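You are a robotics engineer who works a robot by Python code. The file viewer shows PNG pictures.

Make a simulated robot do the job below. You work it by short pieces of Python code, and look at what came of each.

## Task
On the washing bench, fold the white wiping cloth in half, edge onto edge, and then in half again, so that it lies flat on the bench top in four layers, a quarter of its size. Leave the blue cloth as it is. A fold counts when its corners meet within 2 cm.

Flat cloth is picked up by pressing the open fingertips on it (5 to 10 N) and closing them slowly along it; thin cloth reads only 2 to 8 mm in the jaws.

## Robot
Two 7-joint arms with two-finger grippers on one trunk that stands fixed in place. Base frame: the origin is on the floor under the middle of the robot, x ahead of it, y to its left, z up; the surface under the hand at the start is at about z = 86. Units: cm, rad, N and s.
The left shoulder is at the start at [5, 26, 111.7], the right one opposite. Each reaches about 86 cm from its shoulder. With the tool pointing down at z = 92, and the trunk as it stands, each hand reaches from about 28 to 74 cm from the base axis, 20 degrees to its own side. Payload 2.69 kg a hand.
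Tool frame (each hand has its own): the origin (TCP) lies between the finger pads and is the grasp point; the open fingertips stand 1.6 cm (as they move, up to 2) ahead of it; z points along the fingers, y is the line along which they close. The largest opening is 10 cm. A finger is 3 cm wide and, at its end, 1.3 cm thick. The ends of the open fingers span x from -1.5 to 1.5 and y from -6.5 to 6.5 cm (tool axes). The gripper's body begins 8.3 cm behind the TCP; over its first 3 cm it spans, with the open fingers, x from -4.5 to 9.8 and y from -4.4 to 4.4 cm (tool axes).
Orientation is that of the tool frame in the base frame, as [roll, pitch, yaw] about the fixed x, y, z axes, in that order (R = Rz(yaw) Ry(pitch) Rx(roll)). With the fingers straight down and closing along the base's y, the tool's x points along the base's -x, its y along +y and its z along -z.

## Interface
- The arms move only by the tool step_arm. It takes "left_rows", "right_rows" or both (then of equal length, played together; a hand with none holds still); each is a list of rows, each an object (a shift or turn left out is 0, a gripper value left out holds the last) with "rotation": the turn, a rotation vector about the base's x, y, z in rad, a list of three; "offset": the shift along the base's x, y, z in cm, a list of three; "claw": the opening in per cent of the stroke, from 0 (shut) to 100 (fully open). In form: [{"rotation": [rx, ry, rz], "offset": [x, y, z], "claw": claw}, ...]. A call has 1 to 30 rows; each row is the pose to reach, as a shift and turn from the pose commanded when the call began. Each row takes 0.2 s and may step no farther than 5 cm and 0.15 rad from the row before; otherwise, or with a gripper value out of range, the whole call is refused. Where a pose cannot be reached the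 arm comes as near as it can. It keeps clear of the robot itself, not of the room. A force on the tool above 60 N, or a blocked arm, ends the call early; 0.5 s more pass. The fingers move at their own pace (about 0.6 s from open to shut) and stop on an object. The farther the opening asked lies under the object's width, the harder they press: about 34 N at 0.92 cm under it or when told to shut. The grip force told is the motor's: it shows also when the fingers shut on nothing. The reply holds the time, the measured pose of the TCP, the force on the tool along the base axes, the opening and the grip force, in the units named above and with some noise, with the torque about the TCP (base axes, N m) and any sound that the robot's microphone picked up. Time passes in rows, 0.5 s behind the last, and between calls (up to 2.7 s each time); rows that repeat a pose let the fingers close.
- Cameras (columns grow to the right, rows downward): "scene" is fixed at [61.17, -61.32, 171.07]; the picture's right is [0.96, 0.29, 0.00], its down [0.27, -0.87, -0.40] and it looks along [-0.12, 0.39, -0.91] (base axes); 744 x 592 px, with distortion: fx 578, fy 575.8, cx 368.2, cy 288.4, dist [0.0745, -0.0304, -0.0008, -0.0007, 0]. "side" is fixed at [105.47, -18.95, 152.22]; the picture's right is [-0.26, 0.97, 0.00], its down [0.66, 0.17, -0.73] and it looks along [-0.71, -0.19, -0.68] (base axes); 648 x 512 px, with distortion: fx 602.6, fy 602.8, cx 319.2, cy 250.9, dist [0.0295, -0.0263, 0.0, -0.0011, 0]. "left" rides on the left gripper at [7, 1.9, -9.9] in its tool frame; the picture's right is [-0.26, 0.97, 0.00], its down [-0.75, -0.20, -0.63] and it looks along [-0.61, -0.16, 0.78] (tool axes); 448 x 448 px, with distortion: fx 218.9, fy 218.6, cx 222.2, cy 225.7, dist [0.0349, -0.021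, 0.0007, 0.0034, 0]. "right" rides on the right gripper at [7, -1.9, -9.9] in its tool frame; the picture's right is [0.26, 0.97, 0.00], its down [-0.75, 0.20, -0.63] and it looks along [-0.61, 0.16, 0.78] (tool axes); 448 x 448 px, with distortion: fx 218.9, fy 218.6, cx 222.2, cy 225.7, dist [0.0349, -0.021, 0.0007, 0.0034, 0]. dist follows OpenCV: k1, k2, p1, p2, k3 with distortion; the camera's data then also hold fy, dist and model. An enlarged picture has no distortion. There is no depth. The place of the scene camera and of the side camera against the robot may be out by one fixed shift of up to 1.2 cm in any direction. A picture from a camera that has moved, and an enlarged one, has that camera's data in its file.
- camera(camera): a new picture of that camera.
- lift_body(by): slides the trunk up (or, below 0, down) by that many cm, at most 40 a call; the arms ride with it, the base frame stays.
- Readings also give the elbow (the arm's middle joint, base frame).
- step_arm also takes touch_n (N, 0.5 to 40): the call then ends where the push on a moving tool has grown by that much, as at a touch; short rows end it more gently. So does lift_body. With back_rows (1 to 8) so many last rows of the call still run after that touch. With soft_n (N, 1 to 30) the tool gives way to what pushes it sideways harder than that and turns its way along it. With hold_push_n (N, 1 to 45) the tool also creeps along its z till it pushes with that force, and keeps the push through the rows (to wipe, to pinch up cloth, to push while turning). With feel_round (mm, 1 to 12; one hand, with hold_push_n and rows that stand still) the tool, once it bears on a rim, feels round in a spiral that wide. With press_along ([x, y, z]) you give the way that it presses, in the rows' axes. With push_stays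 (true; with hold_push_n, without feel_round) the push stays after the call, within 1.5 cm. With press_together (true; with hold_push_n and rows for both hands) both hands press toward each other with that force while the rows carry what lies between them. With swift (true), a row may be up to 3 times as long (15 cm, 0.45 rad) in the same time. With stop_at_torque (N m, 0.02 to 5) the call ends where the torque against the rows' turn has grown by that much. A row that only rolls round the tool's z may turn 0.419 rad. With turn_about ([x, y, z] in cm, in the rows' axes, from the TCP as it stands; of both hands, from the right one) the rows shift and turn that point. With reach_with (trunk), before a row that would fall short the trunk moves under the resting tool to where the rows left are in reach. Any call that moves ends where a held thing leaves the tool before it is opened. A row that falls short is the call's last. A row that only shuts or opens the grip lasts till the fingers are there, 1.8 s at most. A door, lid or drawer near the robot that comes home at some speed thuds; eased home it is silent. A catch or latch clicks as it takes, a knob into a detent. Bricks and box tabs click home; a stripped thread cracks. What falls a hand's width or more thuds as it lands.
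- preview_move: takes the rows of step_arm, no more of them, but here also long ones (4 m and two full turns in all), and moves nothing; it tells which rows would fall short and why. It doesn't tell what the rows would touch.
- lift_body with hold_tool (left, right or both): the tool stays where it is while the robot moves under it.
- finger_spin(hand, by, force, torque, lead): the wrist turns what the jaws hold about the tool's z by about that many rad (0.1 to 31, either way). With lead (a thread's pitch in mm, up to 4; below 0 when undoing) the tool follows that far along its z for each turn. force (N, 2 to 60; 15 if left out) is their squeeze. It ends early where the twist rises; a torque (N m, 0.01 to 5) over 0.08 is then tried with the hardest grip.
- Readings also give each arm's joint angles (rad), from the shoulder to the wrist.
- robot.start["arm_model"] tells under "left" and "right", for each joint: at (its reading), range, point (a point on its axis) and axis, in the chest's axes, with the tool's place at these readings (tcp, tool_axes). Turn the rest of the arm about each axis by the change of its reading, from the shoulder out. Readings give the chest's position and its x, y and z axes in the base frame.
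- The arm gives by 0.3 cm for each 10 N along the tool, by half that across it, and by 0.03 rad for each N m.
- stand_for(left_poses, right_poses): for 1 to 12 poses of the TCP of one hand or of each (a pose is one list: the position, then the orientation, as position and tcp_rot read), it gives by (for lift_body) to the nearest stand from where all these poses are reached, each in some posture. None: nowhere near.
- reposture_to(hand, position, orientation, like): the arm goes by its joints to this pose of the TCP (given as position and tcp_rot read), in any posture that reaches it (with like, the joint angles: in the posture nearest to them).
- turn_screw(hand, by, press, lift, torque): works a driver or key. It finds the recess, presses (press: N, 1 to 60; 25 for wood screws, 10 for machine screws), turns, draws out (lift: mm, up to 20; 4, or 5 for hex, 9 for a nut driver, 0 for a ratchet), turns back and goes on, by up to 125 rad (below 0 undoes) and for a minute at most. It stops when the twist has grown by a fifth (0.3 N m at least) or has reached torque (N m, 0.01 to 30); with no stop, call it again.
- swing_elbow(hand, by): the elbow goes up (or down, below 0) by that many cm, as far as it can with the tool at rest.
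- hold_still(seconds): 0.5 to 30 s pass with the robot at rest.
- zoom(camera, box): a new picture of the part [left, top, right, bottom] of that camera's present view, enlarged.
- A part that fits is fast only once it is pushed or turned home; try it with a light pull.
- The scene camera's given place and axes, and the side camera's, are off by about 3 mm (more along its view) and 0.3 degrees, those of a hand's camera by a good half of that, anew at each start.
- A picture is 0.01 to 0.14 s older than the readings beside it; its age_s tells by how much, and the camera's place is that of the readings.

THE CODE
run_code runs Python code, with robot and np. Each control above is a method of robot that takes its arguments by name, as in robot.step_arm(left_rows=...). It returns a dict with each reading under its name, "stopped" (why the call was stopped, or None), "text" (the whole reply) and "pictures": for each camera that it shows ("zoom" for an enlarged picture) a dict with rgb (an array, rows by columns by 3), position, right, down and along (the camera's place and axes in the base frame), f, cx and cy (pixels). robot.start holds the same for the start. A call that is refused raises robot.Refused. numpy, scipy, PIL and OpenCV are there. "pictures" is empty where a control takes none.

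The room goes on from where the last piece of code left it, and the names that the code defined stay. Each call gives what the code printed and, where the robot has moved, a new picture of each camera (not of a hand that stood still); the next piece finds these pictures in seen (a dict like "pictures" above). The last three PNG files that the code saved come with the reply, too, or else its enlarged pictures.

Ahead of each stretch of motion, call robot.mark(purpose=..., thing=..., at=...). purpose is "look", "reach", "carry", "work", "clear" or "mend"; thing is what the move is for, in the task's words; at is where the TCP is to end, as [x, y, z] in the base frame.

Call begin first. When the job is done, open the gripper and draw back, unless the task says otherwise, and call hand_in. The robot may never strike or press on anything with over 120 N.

Request:
begin()

```text
The code runs in /workdir/runs/start0.
clock: 0.0
left_position: [44.07, -5.78, 114.94]
left_tcp_rot: [3.14, -0.001, 3.141]
left_contact_force: [-0.1, 0.3, -0.3]
left_moment: [0.02, -0.02, 0.01]
left_grip_width: 10.02
left_grip_force: 0.1
left_joint angles: [1.929, -0.038, -1.292, 1.21, -1.312, 1.932, -1.794]
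left_elbow: [35.67, 23.04, 123.67]
right_position: [42.78, -44.4, 109.25]
right_tcp_rot: [3.141, 0.001, -3.141]
right_contact_force: [0.4, 0.2, 0.0]
right_moment: [0.01, -0.02, -0.03]
right_grip_width: 9.99
right_grip_force: 0.0
right_joint angles: [1.885, 1.25, -1.408, 1.71, -1.395, 2.011, -2.634]
right_elbow: [16.64, -56.73, 115.7]
trunk travel left (down, up): [-17.5, 14.8]
chest position: [0.04, -0.05, 111.76]
chest axes: [[1.0, 0.0, 0.0], [0.0, 1.0, 0.0], [0.0, 0.0, 1.0]]
at 0 s; pictures: scene, right, left, side
```

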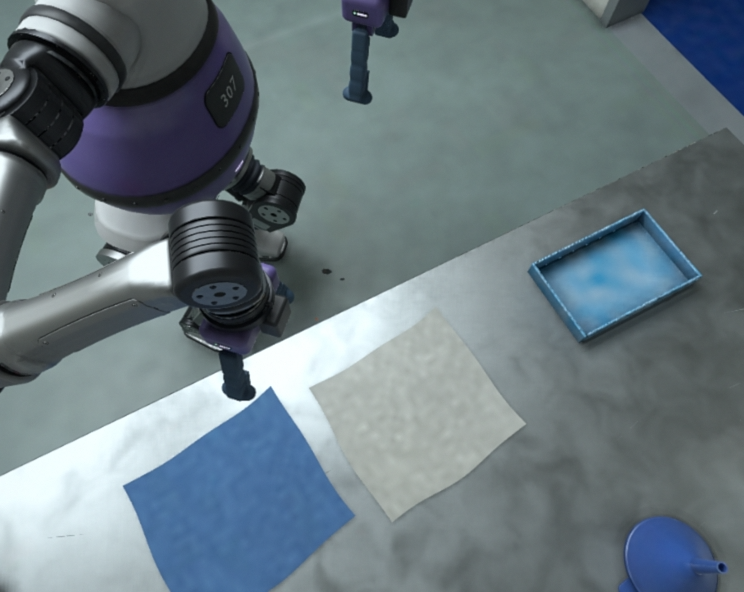

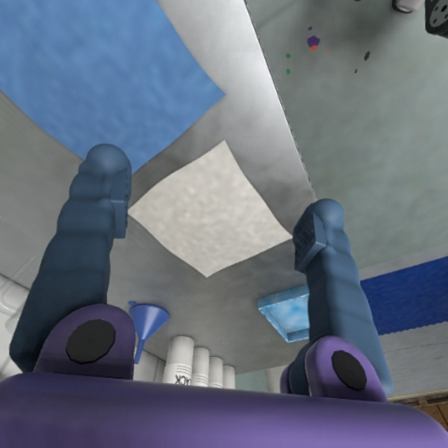

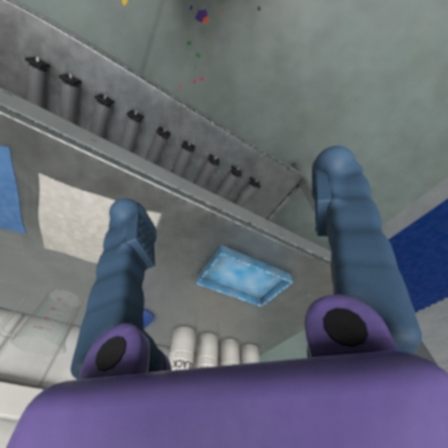

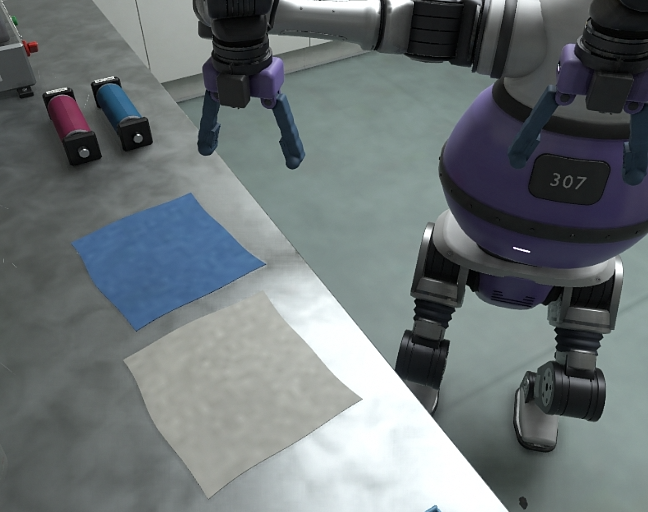

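```python
import numpy as np, cv2
from PIL import Image
print(robot.start.keys())
for k,v in robot.start['pictures'].items():
    print(k,{a:b for a,b in v.items() if a!='rgb'})
print(robot.start['arm_model'])
z1=robot.zoom(camera='scene',box=[290,290,550,540])
z2=robot.zoom(camera='side',box=[105,270,385,512])
for z in (z1,z2):
    print({a:b for a,b in z['pictures']['zoom'].items() if a!='rgb'}, z['pictures']['zoom']['rgb'].shape)
```

```text
dict_keys(['stopped', 'text', 'clock', 'left_position', 'left_tcp_rot', 'left_contact_force', 'left_moment', 'left_grip_width', 'left_grip_force', 'left_joint angles', 'left_elbow', 'right_position', 'right_tcp_rot', 'right_contact_force', 'right_moment', 'right_grip_width', 'right_grip_force', 'right_joint angles', 'right_elbow', 'trunk travel left (down, up)', 'chest position', 'chest axes', 'pictures', 'arm_model'])
scene {'position': array([ 61.17, -61.32, 171.07]), 'right': array([0.9557, 0.2945, 0.    ]), 'down': array([ 0.2693, -0.8741, -0.4043]), 'along': array([-0.119 ,  0.3863, -0.9146]), 'f': 578.0, 'cx': 368.2, 'cy': 288.4, 'fy': 575.8, 'dist': array([ 0.0745, -0.0304, -0.0008, -0.0007,  0.    ]), 'model': 'radial', 'age_s': 0.021}
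right {'position': array([ 35.78, -46.24, 119.14]), 'right': array([-0.2579,  0.9662, -0.001 ]), 'down': array([0.7514, 0.2013, 0.6284]), 'along': array([ 0.6073,  0.1613, -0.778 ]), 'f': 218.9, 'cx': 222.2, 'cy': 225.7, 'fy': 218.6, 'dist': array([ 0.0349, -0.021 ,  0.0007,  0.0034,  0.    ]), 'model': 'radial', 'age_s': 0.043}
left {'position': array([ 37.27,  -3.91, 124.97]), 'right': array([ 0.258 ,  0.9661, -0.0013]), 'down': array([ 0.7507, -0.1997,  0.6297]), 'along': array([ 0.6081, -0.1634, -0.7768]), 'f': 218.9, 'cx': 222.2, 'cy': 225.7, 'fy': 218.6, 'dist': array([ 0.0349, -0.021 ,  0.0007,  0.0034,  0.    ]), 'model': 'radial', 'age_s': 0.046}
side {'position': array([105.47, -18.95, 152.22]), 'right': array([-0.2574,  0.9663,  0.    ]), 'down': array([ 0.6561,  0.1747, -0.7341]), 'along': array([-0.7094, -0.1889, -0.679 ]), 'f': 602.6, 'cx': 319.2, 'cy': 250.9, 'fy': 602.8, 'dist': array([ 0.0295, -0.0263,  0.    , -0.0011,  0.    ]), 'model': 'radial', 'age_s': 0.042}
{'left': {'at': [1.92789, -0.03927, -1.29102, 1.20916, -1.31161, 1.9319, -1.79507], 'range': [[-1.15192, 2.96706], [-0.40143, 2.56563], [-2.56563, 2.56563], [0.03491, 2.51327], [-2.86234, 2.86234], [-2.00713, 2.00713], [-3.00197, 3.00197]], 'point': [[5.0, 19.14, 0.0], [5.0, 26.0, 0.0], [14.27, 25.61, 3.46], [35.63, 22.79, 12.02], [39.61, 14.05, 16.11], [44.13, -5.8, 23.8], [44.13, -5.8, 18.3]], 'axis': [[0.0, -1.0, 0.0], [-0.3495, 0.0, 0.9369], [-0.9362, 0.0392, -0.3492], [0.3257, -0.2759, -0.9043], [-0.2079, 0.9122, -0.3532], [0.975, 0.2222, 0.0], [0.0, 0.0, 1.0]], 'slides': [False, False, False, False, False, False, False], 'tcp': [44.13, -5.8, 3.3], 'tool_axes': [[-1.0, 0.0001, 0.0], [0.0001, 1.0, 0.0], [0.0, 0.0, -1.0]]}, 'right': {'at': [1.8853, 1.24913, -1.40883, 1.70972, -1.39522, 2.00992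, -2.63318], 'range': [[-1.15192, 2.96706], [-0.40143, 2.56563], [-2.56563, 2.56563], [0.03491, 2.51327], [-2.86234, 2.86234], [-2.00713, 2.00713], [-3.00197, 3.00197]], 'point': [[5.0, -19.14, 0.0], [5.0, -26.0, 0.0], [7.98, -35.39, 0.97], [16.6, -56.68, 4.11], [25.53, -53.97, 8.78], [42.73, -44.39, 18.04], [42.73, -44.39, 12.54]], 'axis': [[0.0, -1.0, 0.0], [0.3094, 0.0, -0.9509], [0.3006, -0.9487, 0.0978], [-0.4509, -0.051, 0.8911], [0.7907, 0.4403, 0.4253], [-0.4864, 0.8737, -0.0002], [0.0002, -0.0001, -1.0]], 'slides': [False, False, False, False, False, False, False], 'tcp': [42.74, -44.39, -2.46], 'tool_axes': [[-1.0, 0.0004, -0.0002], [0.0004, 1.0, -0.0001], [0.0002, -0.0001, -1.0]]}}
{'position': array([ 61.17, -61.32, 171.07]), 'right': array([0.9557, 0.2945, 0.    ]), 'down': array([ 0.2693, -0.8741, -0.4043]), 'along': array([-0.119 ,  0.3863, -0.9146]), 'f': 1375.6, 'cx': 249.8, 'cy': -4.0, 'age_s': 0.021} (590, 744, 3)
{'position': array([105.47, -18.95, 152.22]), 'right': array([-0.2574,  0.9663,  0.    ]), 'down': array([ 0.6561,  0.1747, -0.7341]), 'along': array([-0.7094, -0.1889, -0.679 ]), 'f': 1284.5, 'cx': 481.1, 'cy': -40.6, 'age_s': 0.042} (513, 648, 3)
at 0 s; pictures: 002_zoom.png, 003_zoom.png
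```

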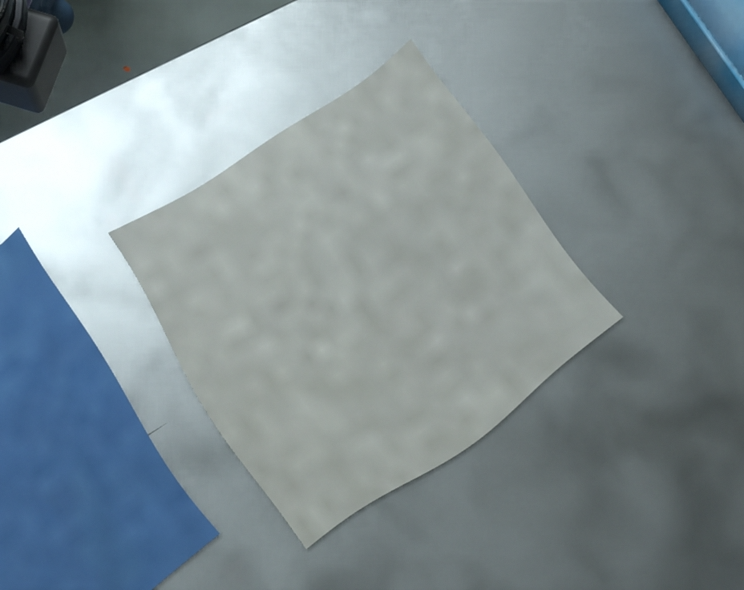

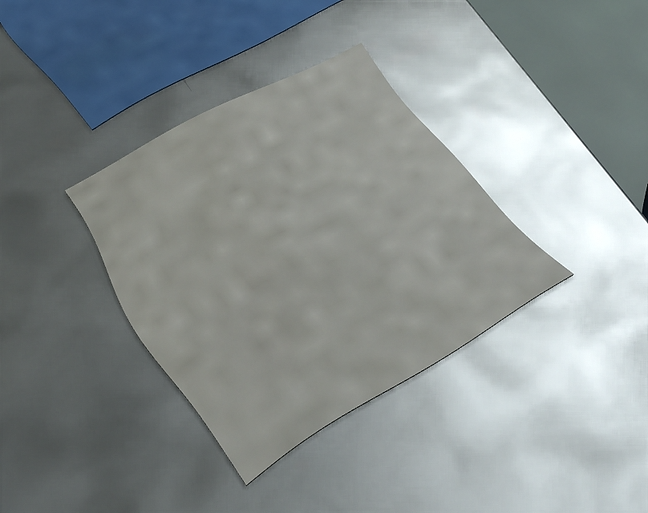

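```python
def ray(c,u,v):
    fx=c['f']; fy=c.get('fy',fx)
    if 'dist' in c and c['dist'] is not None:
        K=np.array([[fx,0,c['cx']],[0,fy,c['cy']],[0,0,1.]])
        p=cv2.undistortPoints(np.array([[[u,v]]],float),K,np.array(c['dist'],float))[0,0]
    else: p=[(u-c['cx'])/fx,(v-c['cy'])/fy]
    d=np.array(c['along'])+p[0]*np.array(c['right'])+p[1]*np.array(c['down'])
    return np.array(c['position'],float),d/np.linalg.norm(d)
def onz(c,u,v,z):
    o,d=ray(c,u,v); return o+d*(z-o[2])/d[2]
def tri(*obs):
    A=np.zeros((3,3));b=np.zeros(3)
    R=[ray(*x) for x in obs]
    for o,d in R:
        M=np.eye(3)-np.outer(d,d);A+=M;b+=M@o
    p=np.linalg.solve(A,b)
    return p,[np.linalg.norm(np.cross(p-o,d)) for o,d in R]
def proj(c,P):
    P=np.atleast_2d(np.array(P,float))-c['position']
    X=np.stack([P@c['right'],P@c['down'],P@c['along']],1)
    fx=c['f']; fy=c.get('fy',fx)
    K=np.array([[fx,0,c['cx']],[0,fy,c['cy']],[0,0,1.]])
    return cv2.projectPoints(X,np.zeros(3),np.zeros(3),K,np.array(c.get('dist',np.zeros(5)),float))[0][:,0]
np.set_printoptions(precision=2,suppress=True)
a=z1['pictures']['zoom'];b=z2['pictures']['zoom']
for n,p,q in [('nearR',(108.5,233),(362,44)),('nearL',(411,39),(573.5,274)),('farL',(622.5,317),(246,485)),('farR',(307,548),(65,190)),('blue farL',(219,534),(92,129))]:
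    print(n,tri((a,*p),(b,*q)), onz(a,*p,86),onz(b,*q,86))
S=robot.start['pictures']
print('edge',onz(a,0,143,86),onz(a,295,0,86),onz(b,468,0,86),onz(b,647,221,86))
print('blue',[onz(S['scene'],*p,86) for p in [(271,387),(123,486),(355,516)]])
print('tray',[onz(S['scene'],*p,88) for p in [(529,268),(645,210),(702,277),(584,338)]])
print('funnel',onz(S['scene'],665,560,88))
r=S['right'];l=S['left']
for p in [(224,140),(293,237),(207,277),(128,211)]: print(onz(r,*p,86))
for p in [(39,173),(162,213),(45,248)]: print(onz(l,*p,86))
def ortho(c,z,x0=30,x1=90,y0=-60,y1=10,s=12):
    xs=np.arange(x1,x0,-1/s); ys=np.arange(y1,y0,-1/s)
    X,Y=np.meshgrid(xs,ys,indexing='ij')
    uv=proj(c,np.stack([X.ravel(),Y.ravel(),np.full(X.size,z)],1)).reshape(*X.shape,2).astype(np.float32)
    im=cv2.remap(c['rgb'],uv[...,0],uv[...,1],cv2.INTER_CUBIC)
    im=np.ascontiguousarray(im)
    for x in range(int(np.ceil(x0/5)*5),int(x1)+1,5):
        v=int(round((x1-x)*s)); cv2.line(im,(0,v),(8,v),(255,0,0),1); cv2.putText(im,str(x),(10,v+4),0,0.4,(255,0,0),1)
        for y in range(int(np.ceil(y0/5)*5),int(y1)+1,5):
            cv2.circle(im,(int(round((y1-y)*s)),v),1,(255,0,0),-1)
    for y in range(int(np.ceil(y0/5)*5),int(y1)+1,5):
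        u=int(round((y1-y)*s)); cv2.putText(im,str(y),(u-10,12),0,0.4,(255,0,0),1)
    return im
Image.fromarray(ortho(S['scene'],86)).save('o1.png')
Image.fromarray(ortho(S['side'],86)).save('o2.png')
```

```text
nearR (array([ 46.33, -43.47,  85.31]), [np.float64(0.06236188383046094), np.float64(0.062361883830457085)]) [ 46.41 -43.56  86.  ] [ 46.99 -43.26  86.  ]
nearL (array([ 61.29, -24.92,  85.33]), [np.float64(0.01001881674903678), np.float64(0.0100188167490354)]) [ 61.3  -25.22  86.  ] [ 61.73 -24.86  86.  ]
farL (array([ 78.47, -39.05,  85.18]), [np.float64(0.05922538381859354), np.float64(0.05922538381857893)]) [ 78.27 -39.22  86.  ] [ 78.84 -38.85  86.  ]
farR (array([ 63.54, -57.61,  85.47]), [np.float64(0.11930445291242679), np.float64(0.11930445291243696)]) [ 63.45 -57.54  86.  ] [ 63.96 -57.38  86.  ]
blue farL (array([ 58.45, -58.38,  85.36]), [np.float64(0.11433168262925969), np.float64(0.11433168262926036)]) [ 58.39 -58.32  86.  ] [ 58.98 -58.08  86.  ]
edge [ 37.74 -40.06  86.  ] [ 53.11 -24.77  86.  ] [ 40.77 -37.17  86.  ] [ 56.79 -21.23  86.  ]
blue [array([ 41.01, -45.07,  86.  ]), array([ 26.69, -63.82,  86.  ]), array([ 58.39, -58.34,  86.  ])]
tray [array([ 73.72, -15.32,  88.  ]), array([89.72,  0.68, 88.  ]), array([99.38, -9.12, 88.  ]), array([ 83.71, -24.51,  88.  ])]
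funnel [ 97.64 -51.38  88.  ]
[ 45.88 -43.32  86.  ]
[ 60.79 -24.83  86.  ]
[ 77.87 -38.82  86.  ]
[ 62.77 -57.05  86.  ]
[ 46.25 -42.6   86.  ]
[ 60.92 -23.92  86.  ]
[ 63.31 -56.49  86.  ]
at 0 s; pictures: o1.png, o2.png
```

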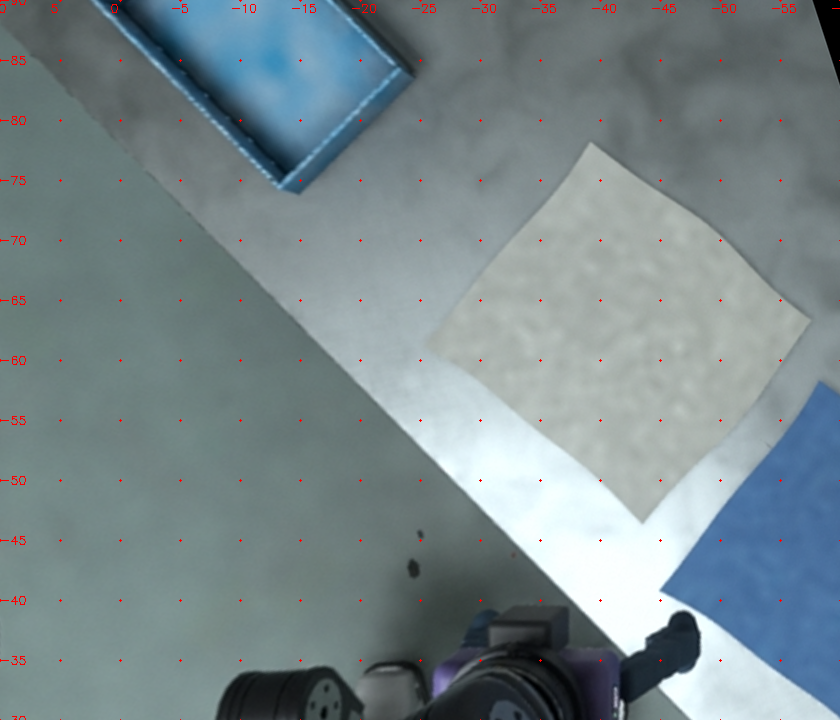

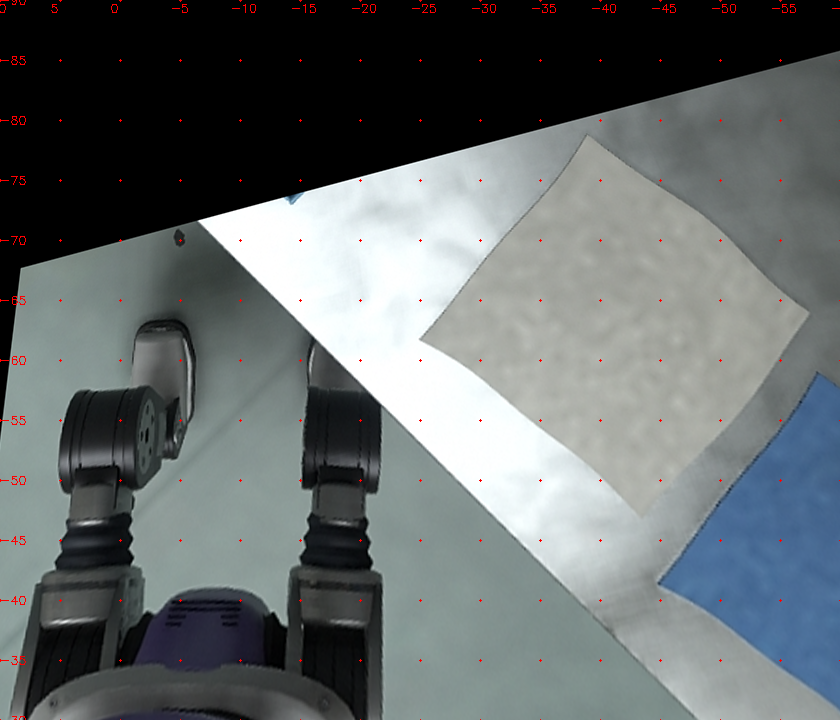

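```python
from scipy.spatial.transform import Rotation as Rot
z3=robot.zoom(camera='right',box=[110,110,330,330])
z4=robot.zoom(camera='side',box=[180,70,330,190])
z5=robot.zoom(camera='left',box=[0,130,180,310])
A=np.array([46.33,-43.47]);B=np.array([61.29,-24.92]);C=np.array([78.47,-39.05]);D=np.array([63.54,-57.61])
eAB=(B-A+C-D);eAB/=np.linalg.norm(eAB);eAD=np.array([eAB[1],-eAB[0]])
print(eAB,eAD,(D-A)@eAD,(D-A)@eAB,(B-A)@eAB)
def Rtool(ydir,tilt=(0,0)):
    y=np.array([*ydir,0.]);y/=np.linalg.norm(y);z=np.array([0,0,-1.]);x=np.cross(y,z)
    R=np.stack([x,y,z],1)
    t=np.array([*tilt,0.]);n=np.linalg.norm(t)
    if n>0: R=Rot.from_rotvec(np.cross(z,t)).as_matrix()@R
    return R
def pose(p,R): return [float(v) for v in p]+[float(v) for v in Rot.from_matrix(R).as_euler('xyz')]
for name,p,R in [('midBC',(B+C)/2-2.5*eAB,Rtool(eAB)),('midBC t',(B+C)/2-2.5*eAB,Rtool(eAB,0.15*eAD)),('midAD',(A+D)/2,Rtool(eAB)),('far2',D+6*eAB-2.5*eAD,Rtool(eAD)),('far2b',D+6*eAB-2.5*eAD,Rtool(-eAD))]:
    print(name,p,robot.stand_for(right_poses=[pose([*p,87.3],R)])['text'])
    R0=Rot.from_euler('xyz',robot.start['right_tcp_rot']).as_matrix()
    print(robot.preview_move(right_rows=[{'offset':list(np.array([*p,87.3])-robot.start['right_position']),'rotation':list(Rot.from_matrix(R@R0.T).as_rotvec())}])['text'])
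```

```text
[0.63 0.78] [ 0.78 -0.63] 22.272779732275183 -0.21675561711726088 23.830733946251826
midBC [ 68.31 -33.93] by: None
every row is in reach
midBC t [ 68.31 -33.93] by: 0.0
every row is in reach
midAD [ 54.94 -50.54] by: 0.0
every row is in reach
far2 [ 65.36 -51.37] by: None
right hand would fall short: row 1 (row 1: joint 4 at its end (1 is at the shoulder); short by 0.5 cm and 0.017 rad; no clear posture reaches the last pose from here; it does with the tool turned by [-0.157, -0.209, 0.0] rad about the base axes; with reach_with the robot looks for a place from which the rows are in reach)
far2b [ 65.36 -51.37] by: None
right hand would fall short: row 1 (row 1: joint 7 at its end (1 is at the shoulder); short by 23.4 cm and 0.663 rad; no clear posture reaches the last pose from here; it does with the tool turned by [-0.157, -0.209, 0.0] rad about the base axes; with reach_with the robot looks for a place from which the rows are in reach)
at 0 s; pictures: scene, side, 004_zoom.png, 005_zoom.png, 006_zoom.png
```

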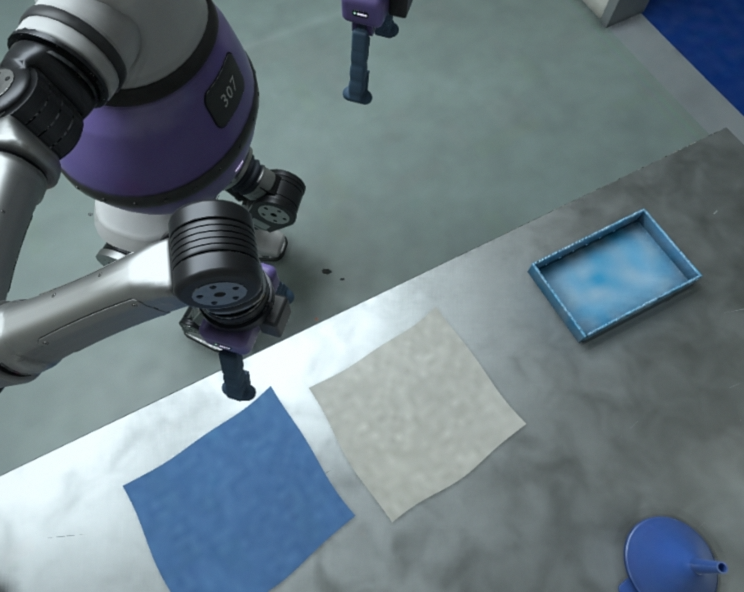

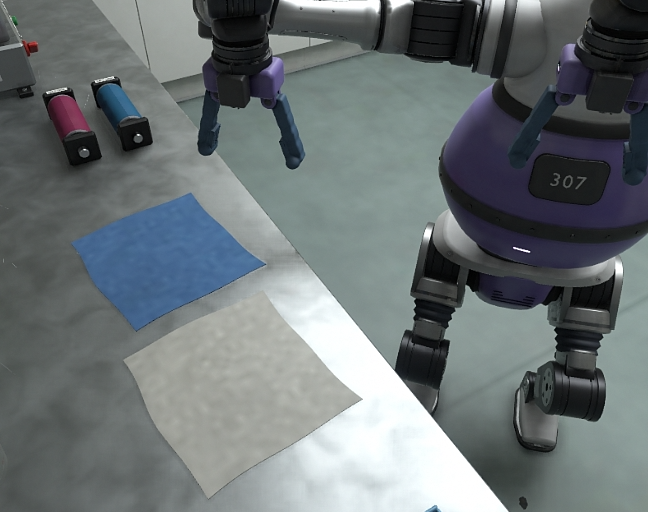

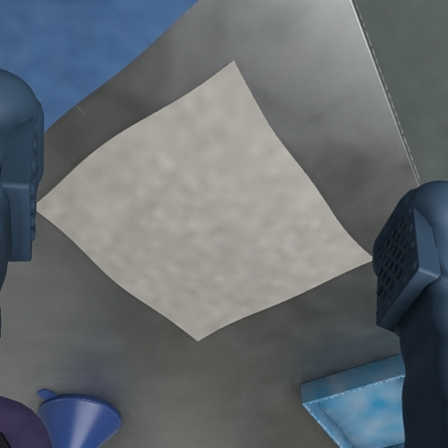

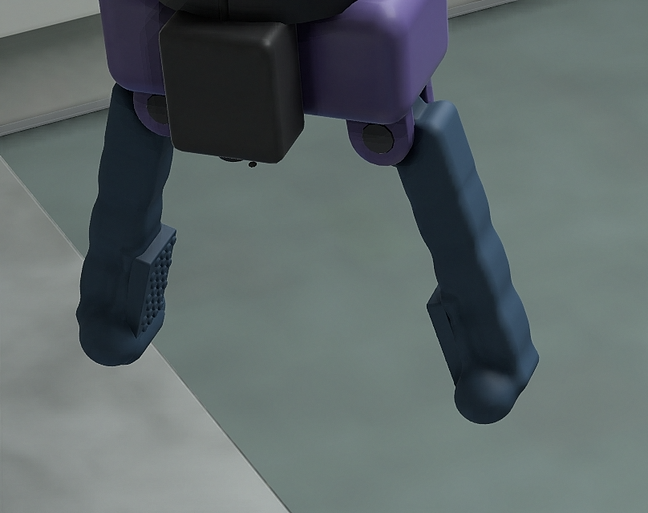

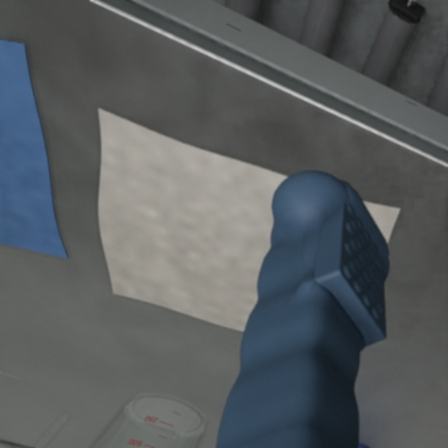

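```python
c3=z3['pictures']['zoom'];c5=z5['pictures']['zoom']
print('A',tri((c3,234.5,60.5),(c5,98.5,108.5)))
print('B',tri((c3,373,261),(c5,400.5,208.5)))
print('D',tri((c3,36,208),(c5,113.5,293.5)))
for z in (85.3,85.6,86):
    print(z,[onz(c3,*p,z)[:2] for p in [(234.5,60.5),(373,261),(198.5,341),(36,208)]],[onz(c5,*p,z)[:2] for p in [(98.5,108.5),(400.5,208.5),(113.5,293.5)]])
O=(A+B+C+D)/4
def uv(p): p=np.array(p)[...,:2]-O; return np.stack([p@eAB,p@eAD],-1)
def xy(u,v): return O+u*eAB+v*eAD
def ortho2(c,z,half=17,s=22):
    us=np.arange(half,-half,-1/s); vs=np.arange(half,-half,-1/s)
    V,U=np.meshgrid(vs,us,indexing='ij')
    P=O+U[...,None]*eAB+V[...,None]*eAD
    w=proj(c,np.concatenate([P.reshape(-1,2),np.full((U.size,1),z)],1)).reshape(*U.shape,2).astype(np.float32)
    im=np.ascontiguousarray(cv2.remap(c['rgb'],w[...,0],w[...,1],cv2.INTER_CUBIC))
    for i in range(-16,17,2):
        q=int(round((half-i)*s))
        cv2.putText(im,str(i),(q-8,12),0,0.4,(255,0,0),1);cv2.putText(im,str(i),(2,q+4),0,0.4,(255,0,0),1)
        for j in range(-16,17,2): cv2.circle(im,(q,int(round((half-j)*s))),1,(255,0,0),-1)
    return im
Image.fromarray(ortho2(a,85.3)).save('o1.png')
print(O,uv([A,B,C,D]))
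```

```text
A (array([ 46.19, -43.17,  85.47]), [np.float64(0.1786508101701163), np.float64(0.17865081017011425)])
B (array([ 61.36, -24.45,  85.56]), [np.float64(0.0520639090408629), np.float64(0.05206390904085579)])
D (array([ 63.62, -57.33,  85.43]), [np.float64(0.05873586765042511), np.float64(0.05873586765044427)])
85.3 [array([ 46.06, -43.14]), array([ 61.63, -24.27]), array([ 78.84, -38.61]), array([ 63.65, -57.35])] [array([ 46.41, -43.39]), array([ 61.46, -24.56]), array([ 63.78, -57.56])]
85.6 [array([ 45.97, -43.17]), array([ 61.4 , -24.46]), array([ 78.45, -38.68]), array([ 63.41, -57.25])] [array([ 46.34, -43.09]), array([ 61.28, -24.41]), array([ 63.58, -57.16])]
86 [array([ 45.84, -43.21]), array([ 61.09, -24.72]), array([ 77.95, -38.77]), array([ 63.08, -57.12])] [array([ 46.25, -42.7 ]), array([ 61.03, -24.2 ]), array([ 63.31, -56.61])]
[ 62.41 -41.26] [[-11.8  -11.14]
 [ 12.03 -11.12]
 [ 11.8   11.12]
 [-12.02  11.14]]
at 0 s; pictures: o1.png
```

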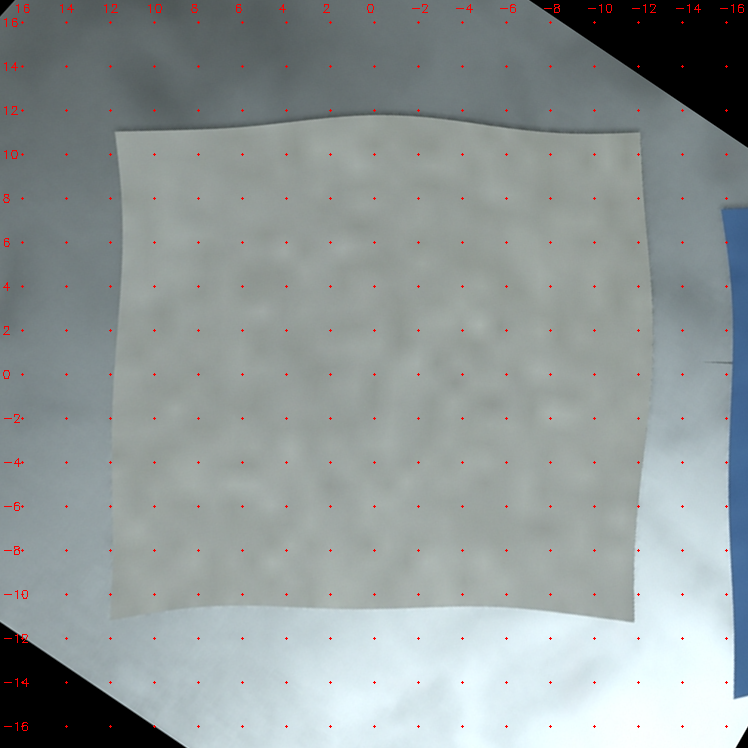

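```python
SH=np.array([0,0.35,0.15]); O=O+SH[:2]
def fx(c):
    c=dict(c); c['position']=np.array(c['position'])+SH; return c
last=robot.start
def cur(): return np.array(last['right_position']),Rot.from_euler('xyz',last['right_tcp_rot']).as_matrix()
def mkrows(Ps,Rs,claws=None):
    p0,R0=cur(); rows=[]
    for i,(p,R) in enumerate(zip(Ps,Rs)):
        r={'offset':[float(x) for x in np.array(p)-p0],'rotation':[float(x) for x in Rot.from_matrix(R@R0.T).as_rotvec()]}
        if claws is not None and claws[i] is not None: r['claw']=float(claws[i])
        rows.append(r)
    return rows
def slerp(R0,R1,t): return Rot.from_rotvec(t*Rot.from_matrix(R1@R0.T).as_rotvec()).as_matrix()@R0
def bez(pts,t):
    pts=[np.array(p,float) for p in pts]
    while len(pts)>1: pts=[(1-t)*p+t*q for p,q in zip(pts,pts[1:])]
    return pts[0]
def ease(n): 
    t=np.arange(1,n+1)/n; return 0.5*t+0.5*(0.5-0.5*np.cos(np.pi*t))
def go(rows,**k):
    global last
    last=robot.step_arm(right_rows=rows,**k); rep(); return last
def rep():
    p,R=cur()
    print('stopped',last['stopped'],'pos',p,'uv',uv(p),'rot',np.array(last['right_tcp_rot']),'F',last['right_contact_force'],'M',last['right_moment'],'w',last['right_grip_width'],'gf',last['right_grip_force'],'q',last['right_joint angles'],'elbow',last['right_elbow'])
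def P3(u,v,z): return np.array([*xy(u,v),z])
R1=Rtool(eAB,0.04*eAD)
p0,R0=cur(); tgt=P3(8.7,0,89.0)
T=ease(13)
rows=mkrows([bez([p0,p0*0.4+tgt*0.6+[0,0,6],tgt+[0,0,7],tgt],t) for t in T],[slerp(R0,R1,min(1,t*1.15)) for t in T],[100-60*min(1,t*1.3) for t in T])
print(robot.preview_move(right_rows=rows)['text'])
robot.mark(purpose='reach',thing='white wiping cloth, middle of its left edge',at=[float(x) for x in P3(8.7,0,87.4)])
go(rows)
```

```text
every row is in reach
stopped None pos [ 67.8  -34.1   88.82] uv [ 8.69 -0.07] rot [-3.14  0.04  2.46] F [1.2, 0.0, -0.8] M [0.02, 0.02, 0.02] w 3.97 gf 0.1 q [1.517, 0.452, -1.539, 0.67, -1.639, 1.513, -2.241] elbow [35.59, -38.57, 110.45]
at 3 s; pictures: scene, right, side
```

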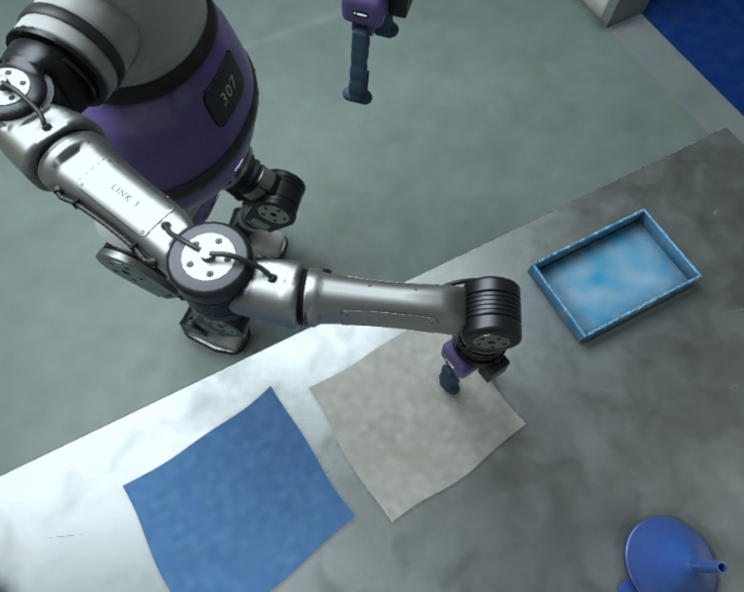

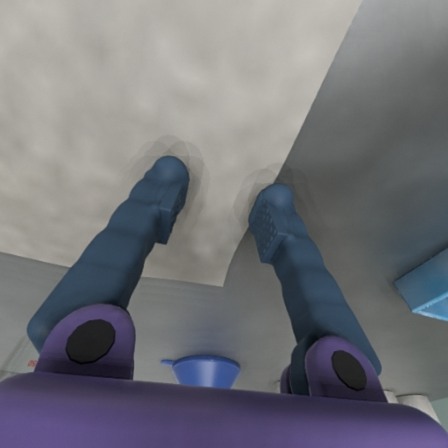

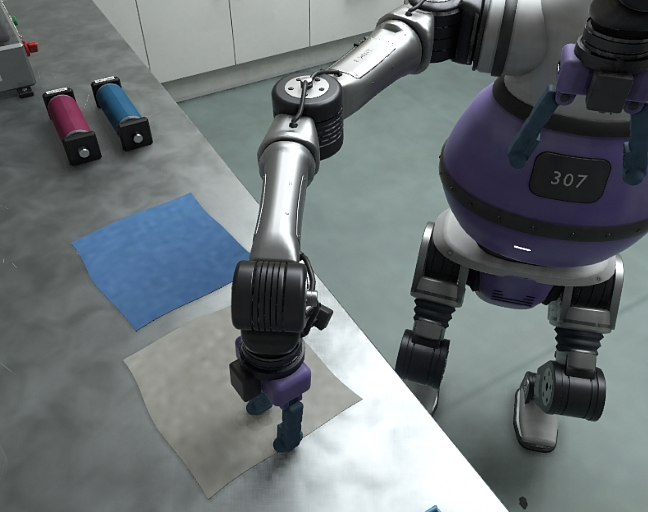

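```python
z=robot.zoom(camera='right',box=[140,120,320,300]);c=z['pictures']['zoom']
r=seen['right']
print([uv(onz(r,*p,85.5)) for p in [(361,0),(281,170),(246,232),(224,287)]])
Image.fromarray(ortho2(r,85.5)).save('o1.png')
Image.fromarray(c['rgb']).save('o2.png')
z=robot.zoom(camera='side',box=[220,370,340,470]);Image.fromarray(z['pictures']['zoom']['rgb']).save('o3.png')
```

```text
[array([11.69, -9.67]), array([11.8 , -1.96]), array([11.42,  3.69]), array([11.73, 11.6 ])]
at 3 s; pictures: o1.png, o2.png, o3.png
```

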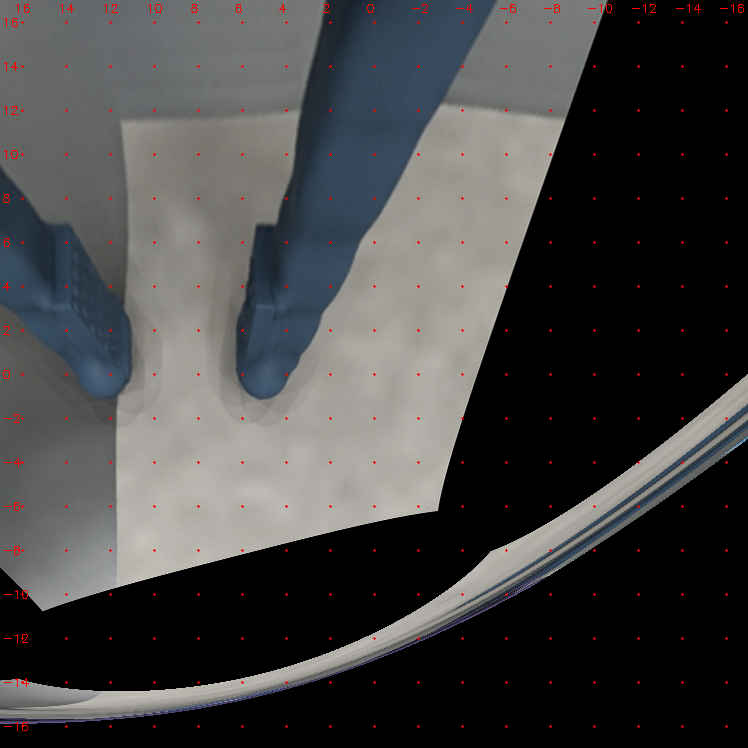

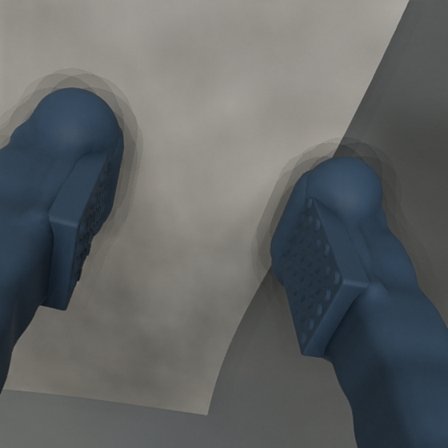

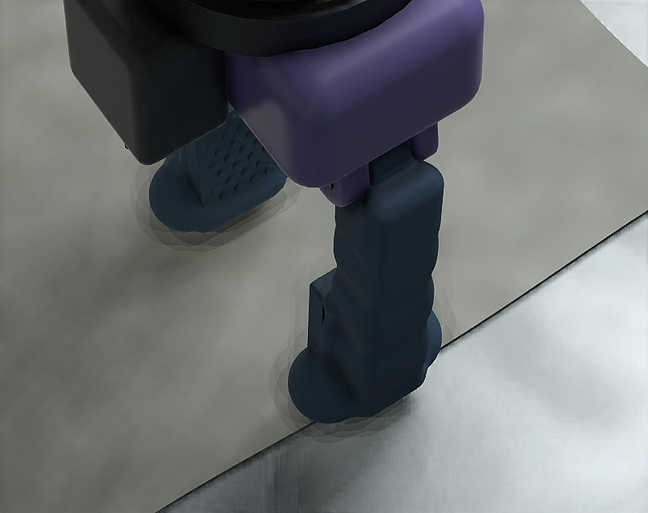

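```python
p0,R0=cur()
Ps=[P3(8.35,0.1,88.3),P3(8.2,0.2,87.9)]+[P3(8.2,0.2,z) for z in (87.65,87.4,87.2,87.0,86.8,86.6)]
go(mkrows(Ps,[R1]*len(Ps),[40]*len(Ps)),touch_n=3)
```

```text
stopped stopped in row 4 (right hand): the force on the tool changed by as much as was asked; the commanded pose now lies on the row's line, as far along as the tool got pos [ 67.74 -34.67  88.02] uv [8.21 0.24] rot [3.14 0.04 2.46] F [-0.8, 1.1, 2.0] M [0.01, 0.01, -0.02] w 3.97 gf 0.1 q [1.506, 0.457, -1.541, 0.665, -1.639, 1.501, -2.251] elbow [35.48, -38.57, 110.4]
at 5 s; pictures: scene, right, side
```

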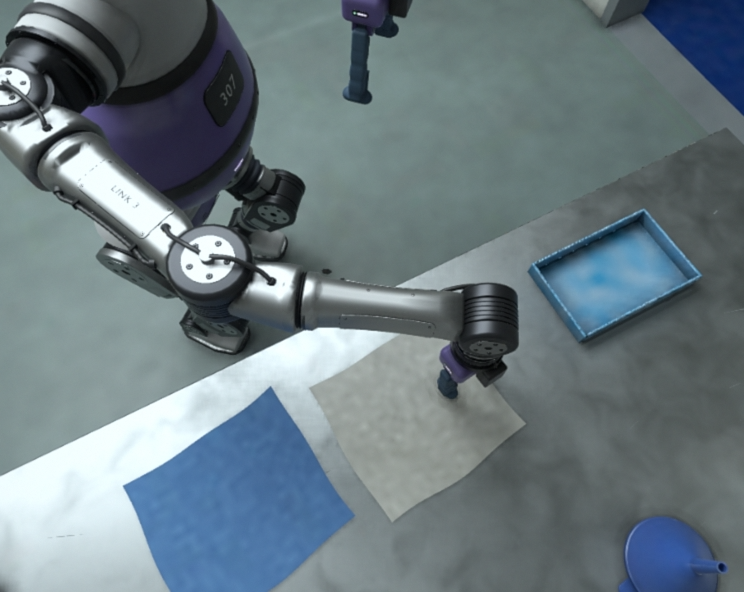

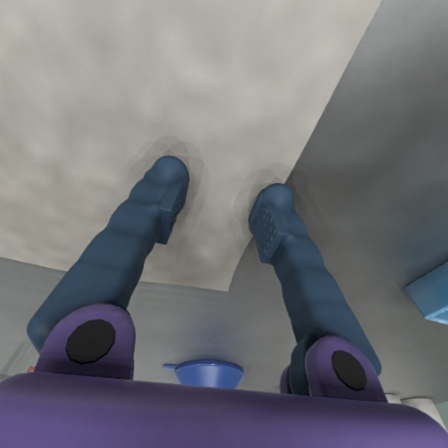

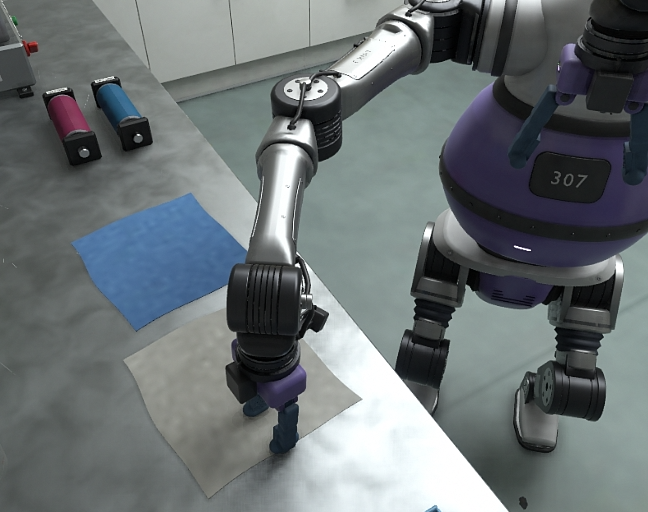

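```python
robot.mark(purpose='reach',thing='white wiping cloth, pinch its left edge',at=[float(x) for x in cur()[0]])
go([{'claw':c} for c in [40,40,40,36,32,28,24,20,16,12,8,4,0,0]],hold_push_n=7)
print(last['text'])
z=robot.zoom(camera='right',box=[130,110,330,310])
z=robot.zoom(camera='side',box=[170,340,380,510])
```

```text
stopped None pos [ 67.78 -34.78  87.8 ] uv [8.15 0.34] rot [3.13 0.04 2.46] F [-1.0, -0.1, 6.1] M [0.05, 0.03, 0.0] w 0.0 gf 32.0 q [1.497, 0.457, -1.536, 0.656, -1.635, 1.492, -2.264] elbow [35.39, -38.76, 109.95]
clock: 37.5
left_position: [44.14, -5.61, 115.03]
left_tcp_rot: [3.14, -0.001, 3.141]
left_contact_force: [0.1, -0.5, -0.6]
left_mean force: [-0.03, 0.01, 0.03]
left_moment: [-0.01, 0.03, -0.01]
left_grip_width: 10.02
left_grip_force: 0.1
left_joint angles: [1.922, -0.037, -1.293, 1.218, -1.314, 1.927, -1.791]
left_elbow: [35.64, 22.89, 123.86]
right_position: [67.78, -34.78, 87.8]
right_tcp_rot: [3.133, 0.036, 2.465]
right_contact_force: [-1.0, -0.1, 6.1]
right_mean force: [-0.1, 0.09, 6.76]
right_moment: [0.05, 0.03, 0.0]
right_grip_width: 0.0
right_grip_force: 32.0
right_joint angles: [1.497, 0.457, -1.536, 0.656, -1.635, 1.492, -2.264]
right_elbow: [35.39, -38.76, 109.95]
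right joints allow a turn about the tool's z of: [5.236, -0.698]
trunk travel left (down, up): [-17.9, 14.4]
chest position: [-0.0, 0.07, 112.01]
chest axes: [[1.0, 0.0, 0.0008], [0.0, 1.0, -0.0004], [-0.0008, 0.0004, 1.0]]
at 38 s; pictures: scene, right, side, 026_zoom.png, 027_zoom.png
```

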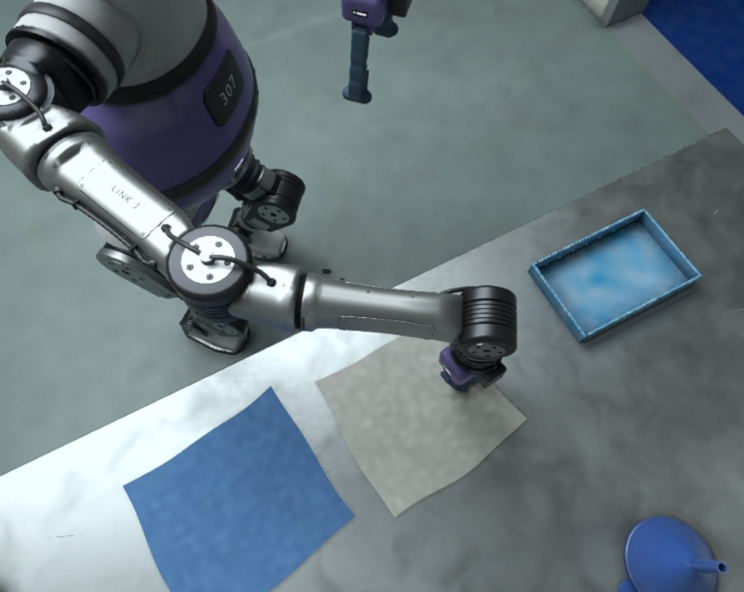

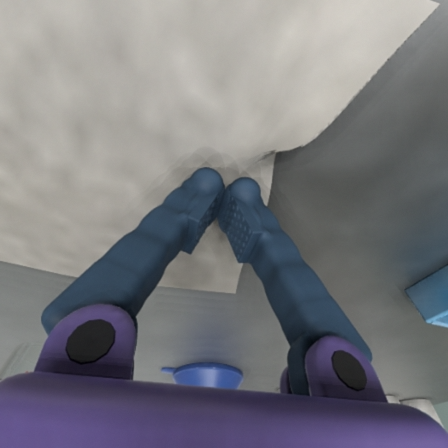

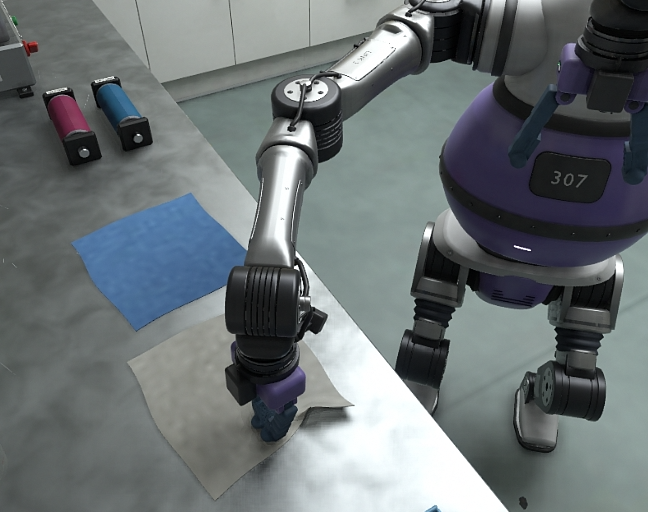

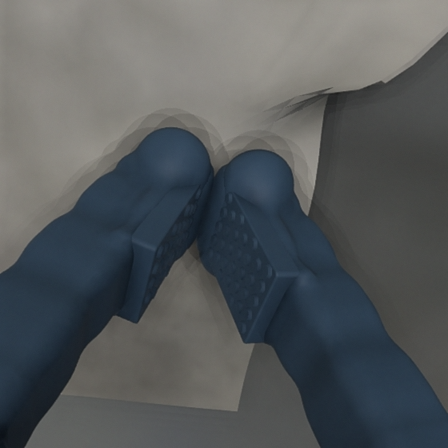

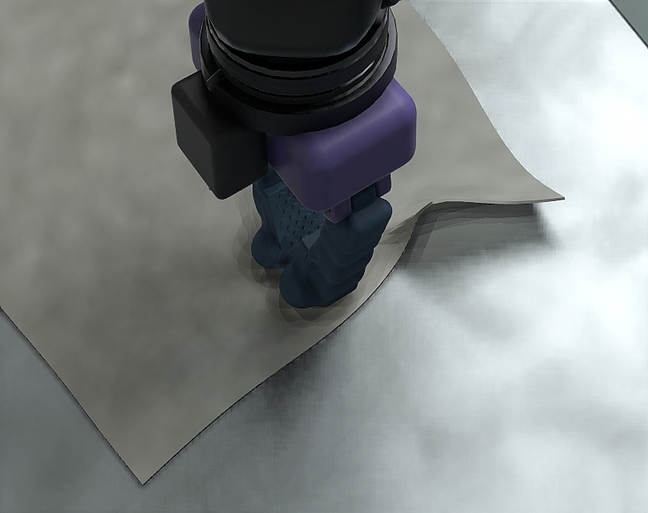

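```python
z=robot.zoom(camera='side',box=[235,375,365,475]);Image.fromarray(z['pictures']['zoom']['rgb']).save('o3.png')
z=robot.zoom(camera='right',box=[180,140,290,250]);Image.fromarray(z['pictures']['zoom']['rgb']).save('o2.png')
im=np.concatenate([ortho2(fx(seen['scene']),85.5,s=16),ortho2(fx(seen['side']),85.5,s=16)],1);Image.fromarray(im).save('o1.png')
def uvz(p): return np.array([*uv(p),p[2]])
print(uvz(tri((fx(seen['side']),354,405.5),(seen['right'],439,3))[0]))
print(uvz(tri((fx(seen['side']),310,407),(seen['right'],277,152))[0]))
print(uvz(tri((fx(seen['side']),216.5,499),(seen['right'],236,293))[0]))
```

```text
[12.84 -9.36 86.92]
[ 9.87 -3.92 87.54]
[12.41 10.6  85.84]
at 38 s; pictures: o3.png, o2.png, o1.png
```

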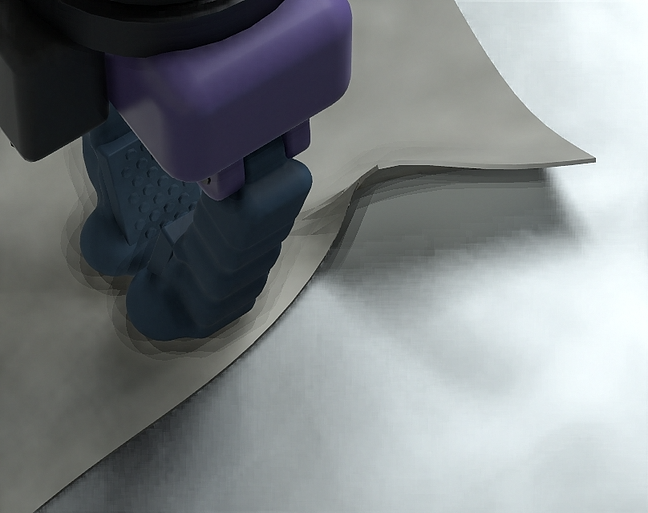

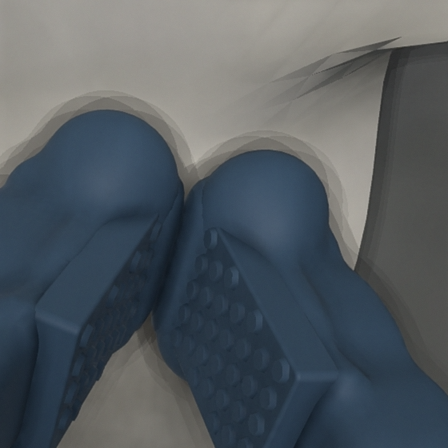

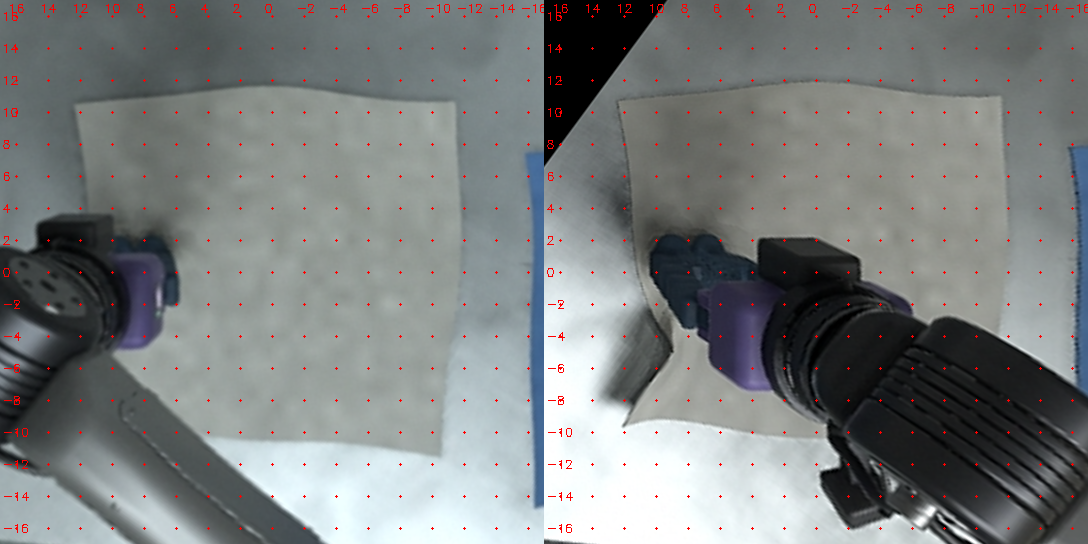

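```python
robot.mark(purpose='work',thing='white wiping cloth, first fold',at=[float(x) for x in P3(7.4,0.3,90.5)])
Ps=[P3(8.15,0.3,88.4),P3(8.0,0.3,89.2),P3(7.7,0.3,90.0),P3(7.4,0.3,90.6)]
go(mkrows(Ps,[R1]*4))
z=robot.zoom(camera='right',box=[130,110,330,310])
z=robot.zoom(camera='side',box=[170,340,380,510])
```

```text
stopped None pos [ 67.23 -35.28  90.28] uv [7.41 0.22] rot [-3.14  0.04  2.46] F [-0.2, -0.5, -0.2] M [0.02, -0.01, 0.04] w 0.0 gf 32.8 q [1.538, 0.492, -1.538, 0.717, -1.637, 1.539, -2.241] elbow [35.09, -39.89, 111.38]
at 39 s; pictures: scene, right, side, 032_zoom.png, 033_zoom.png
```

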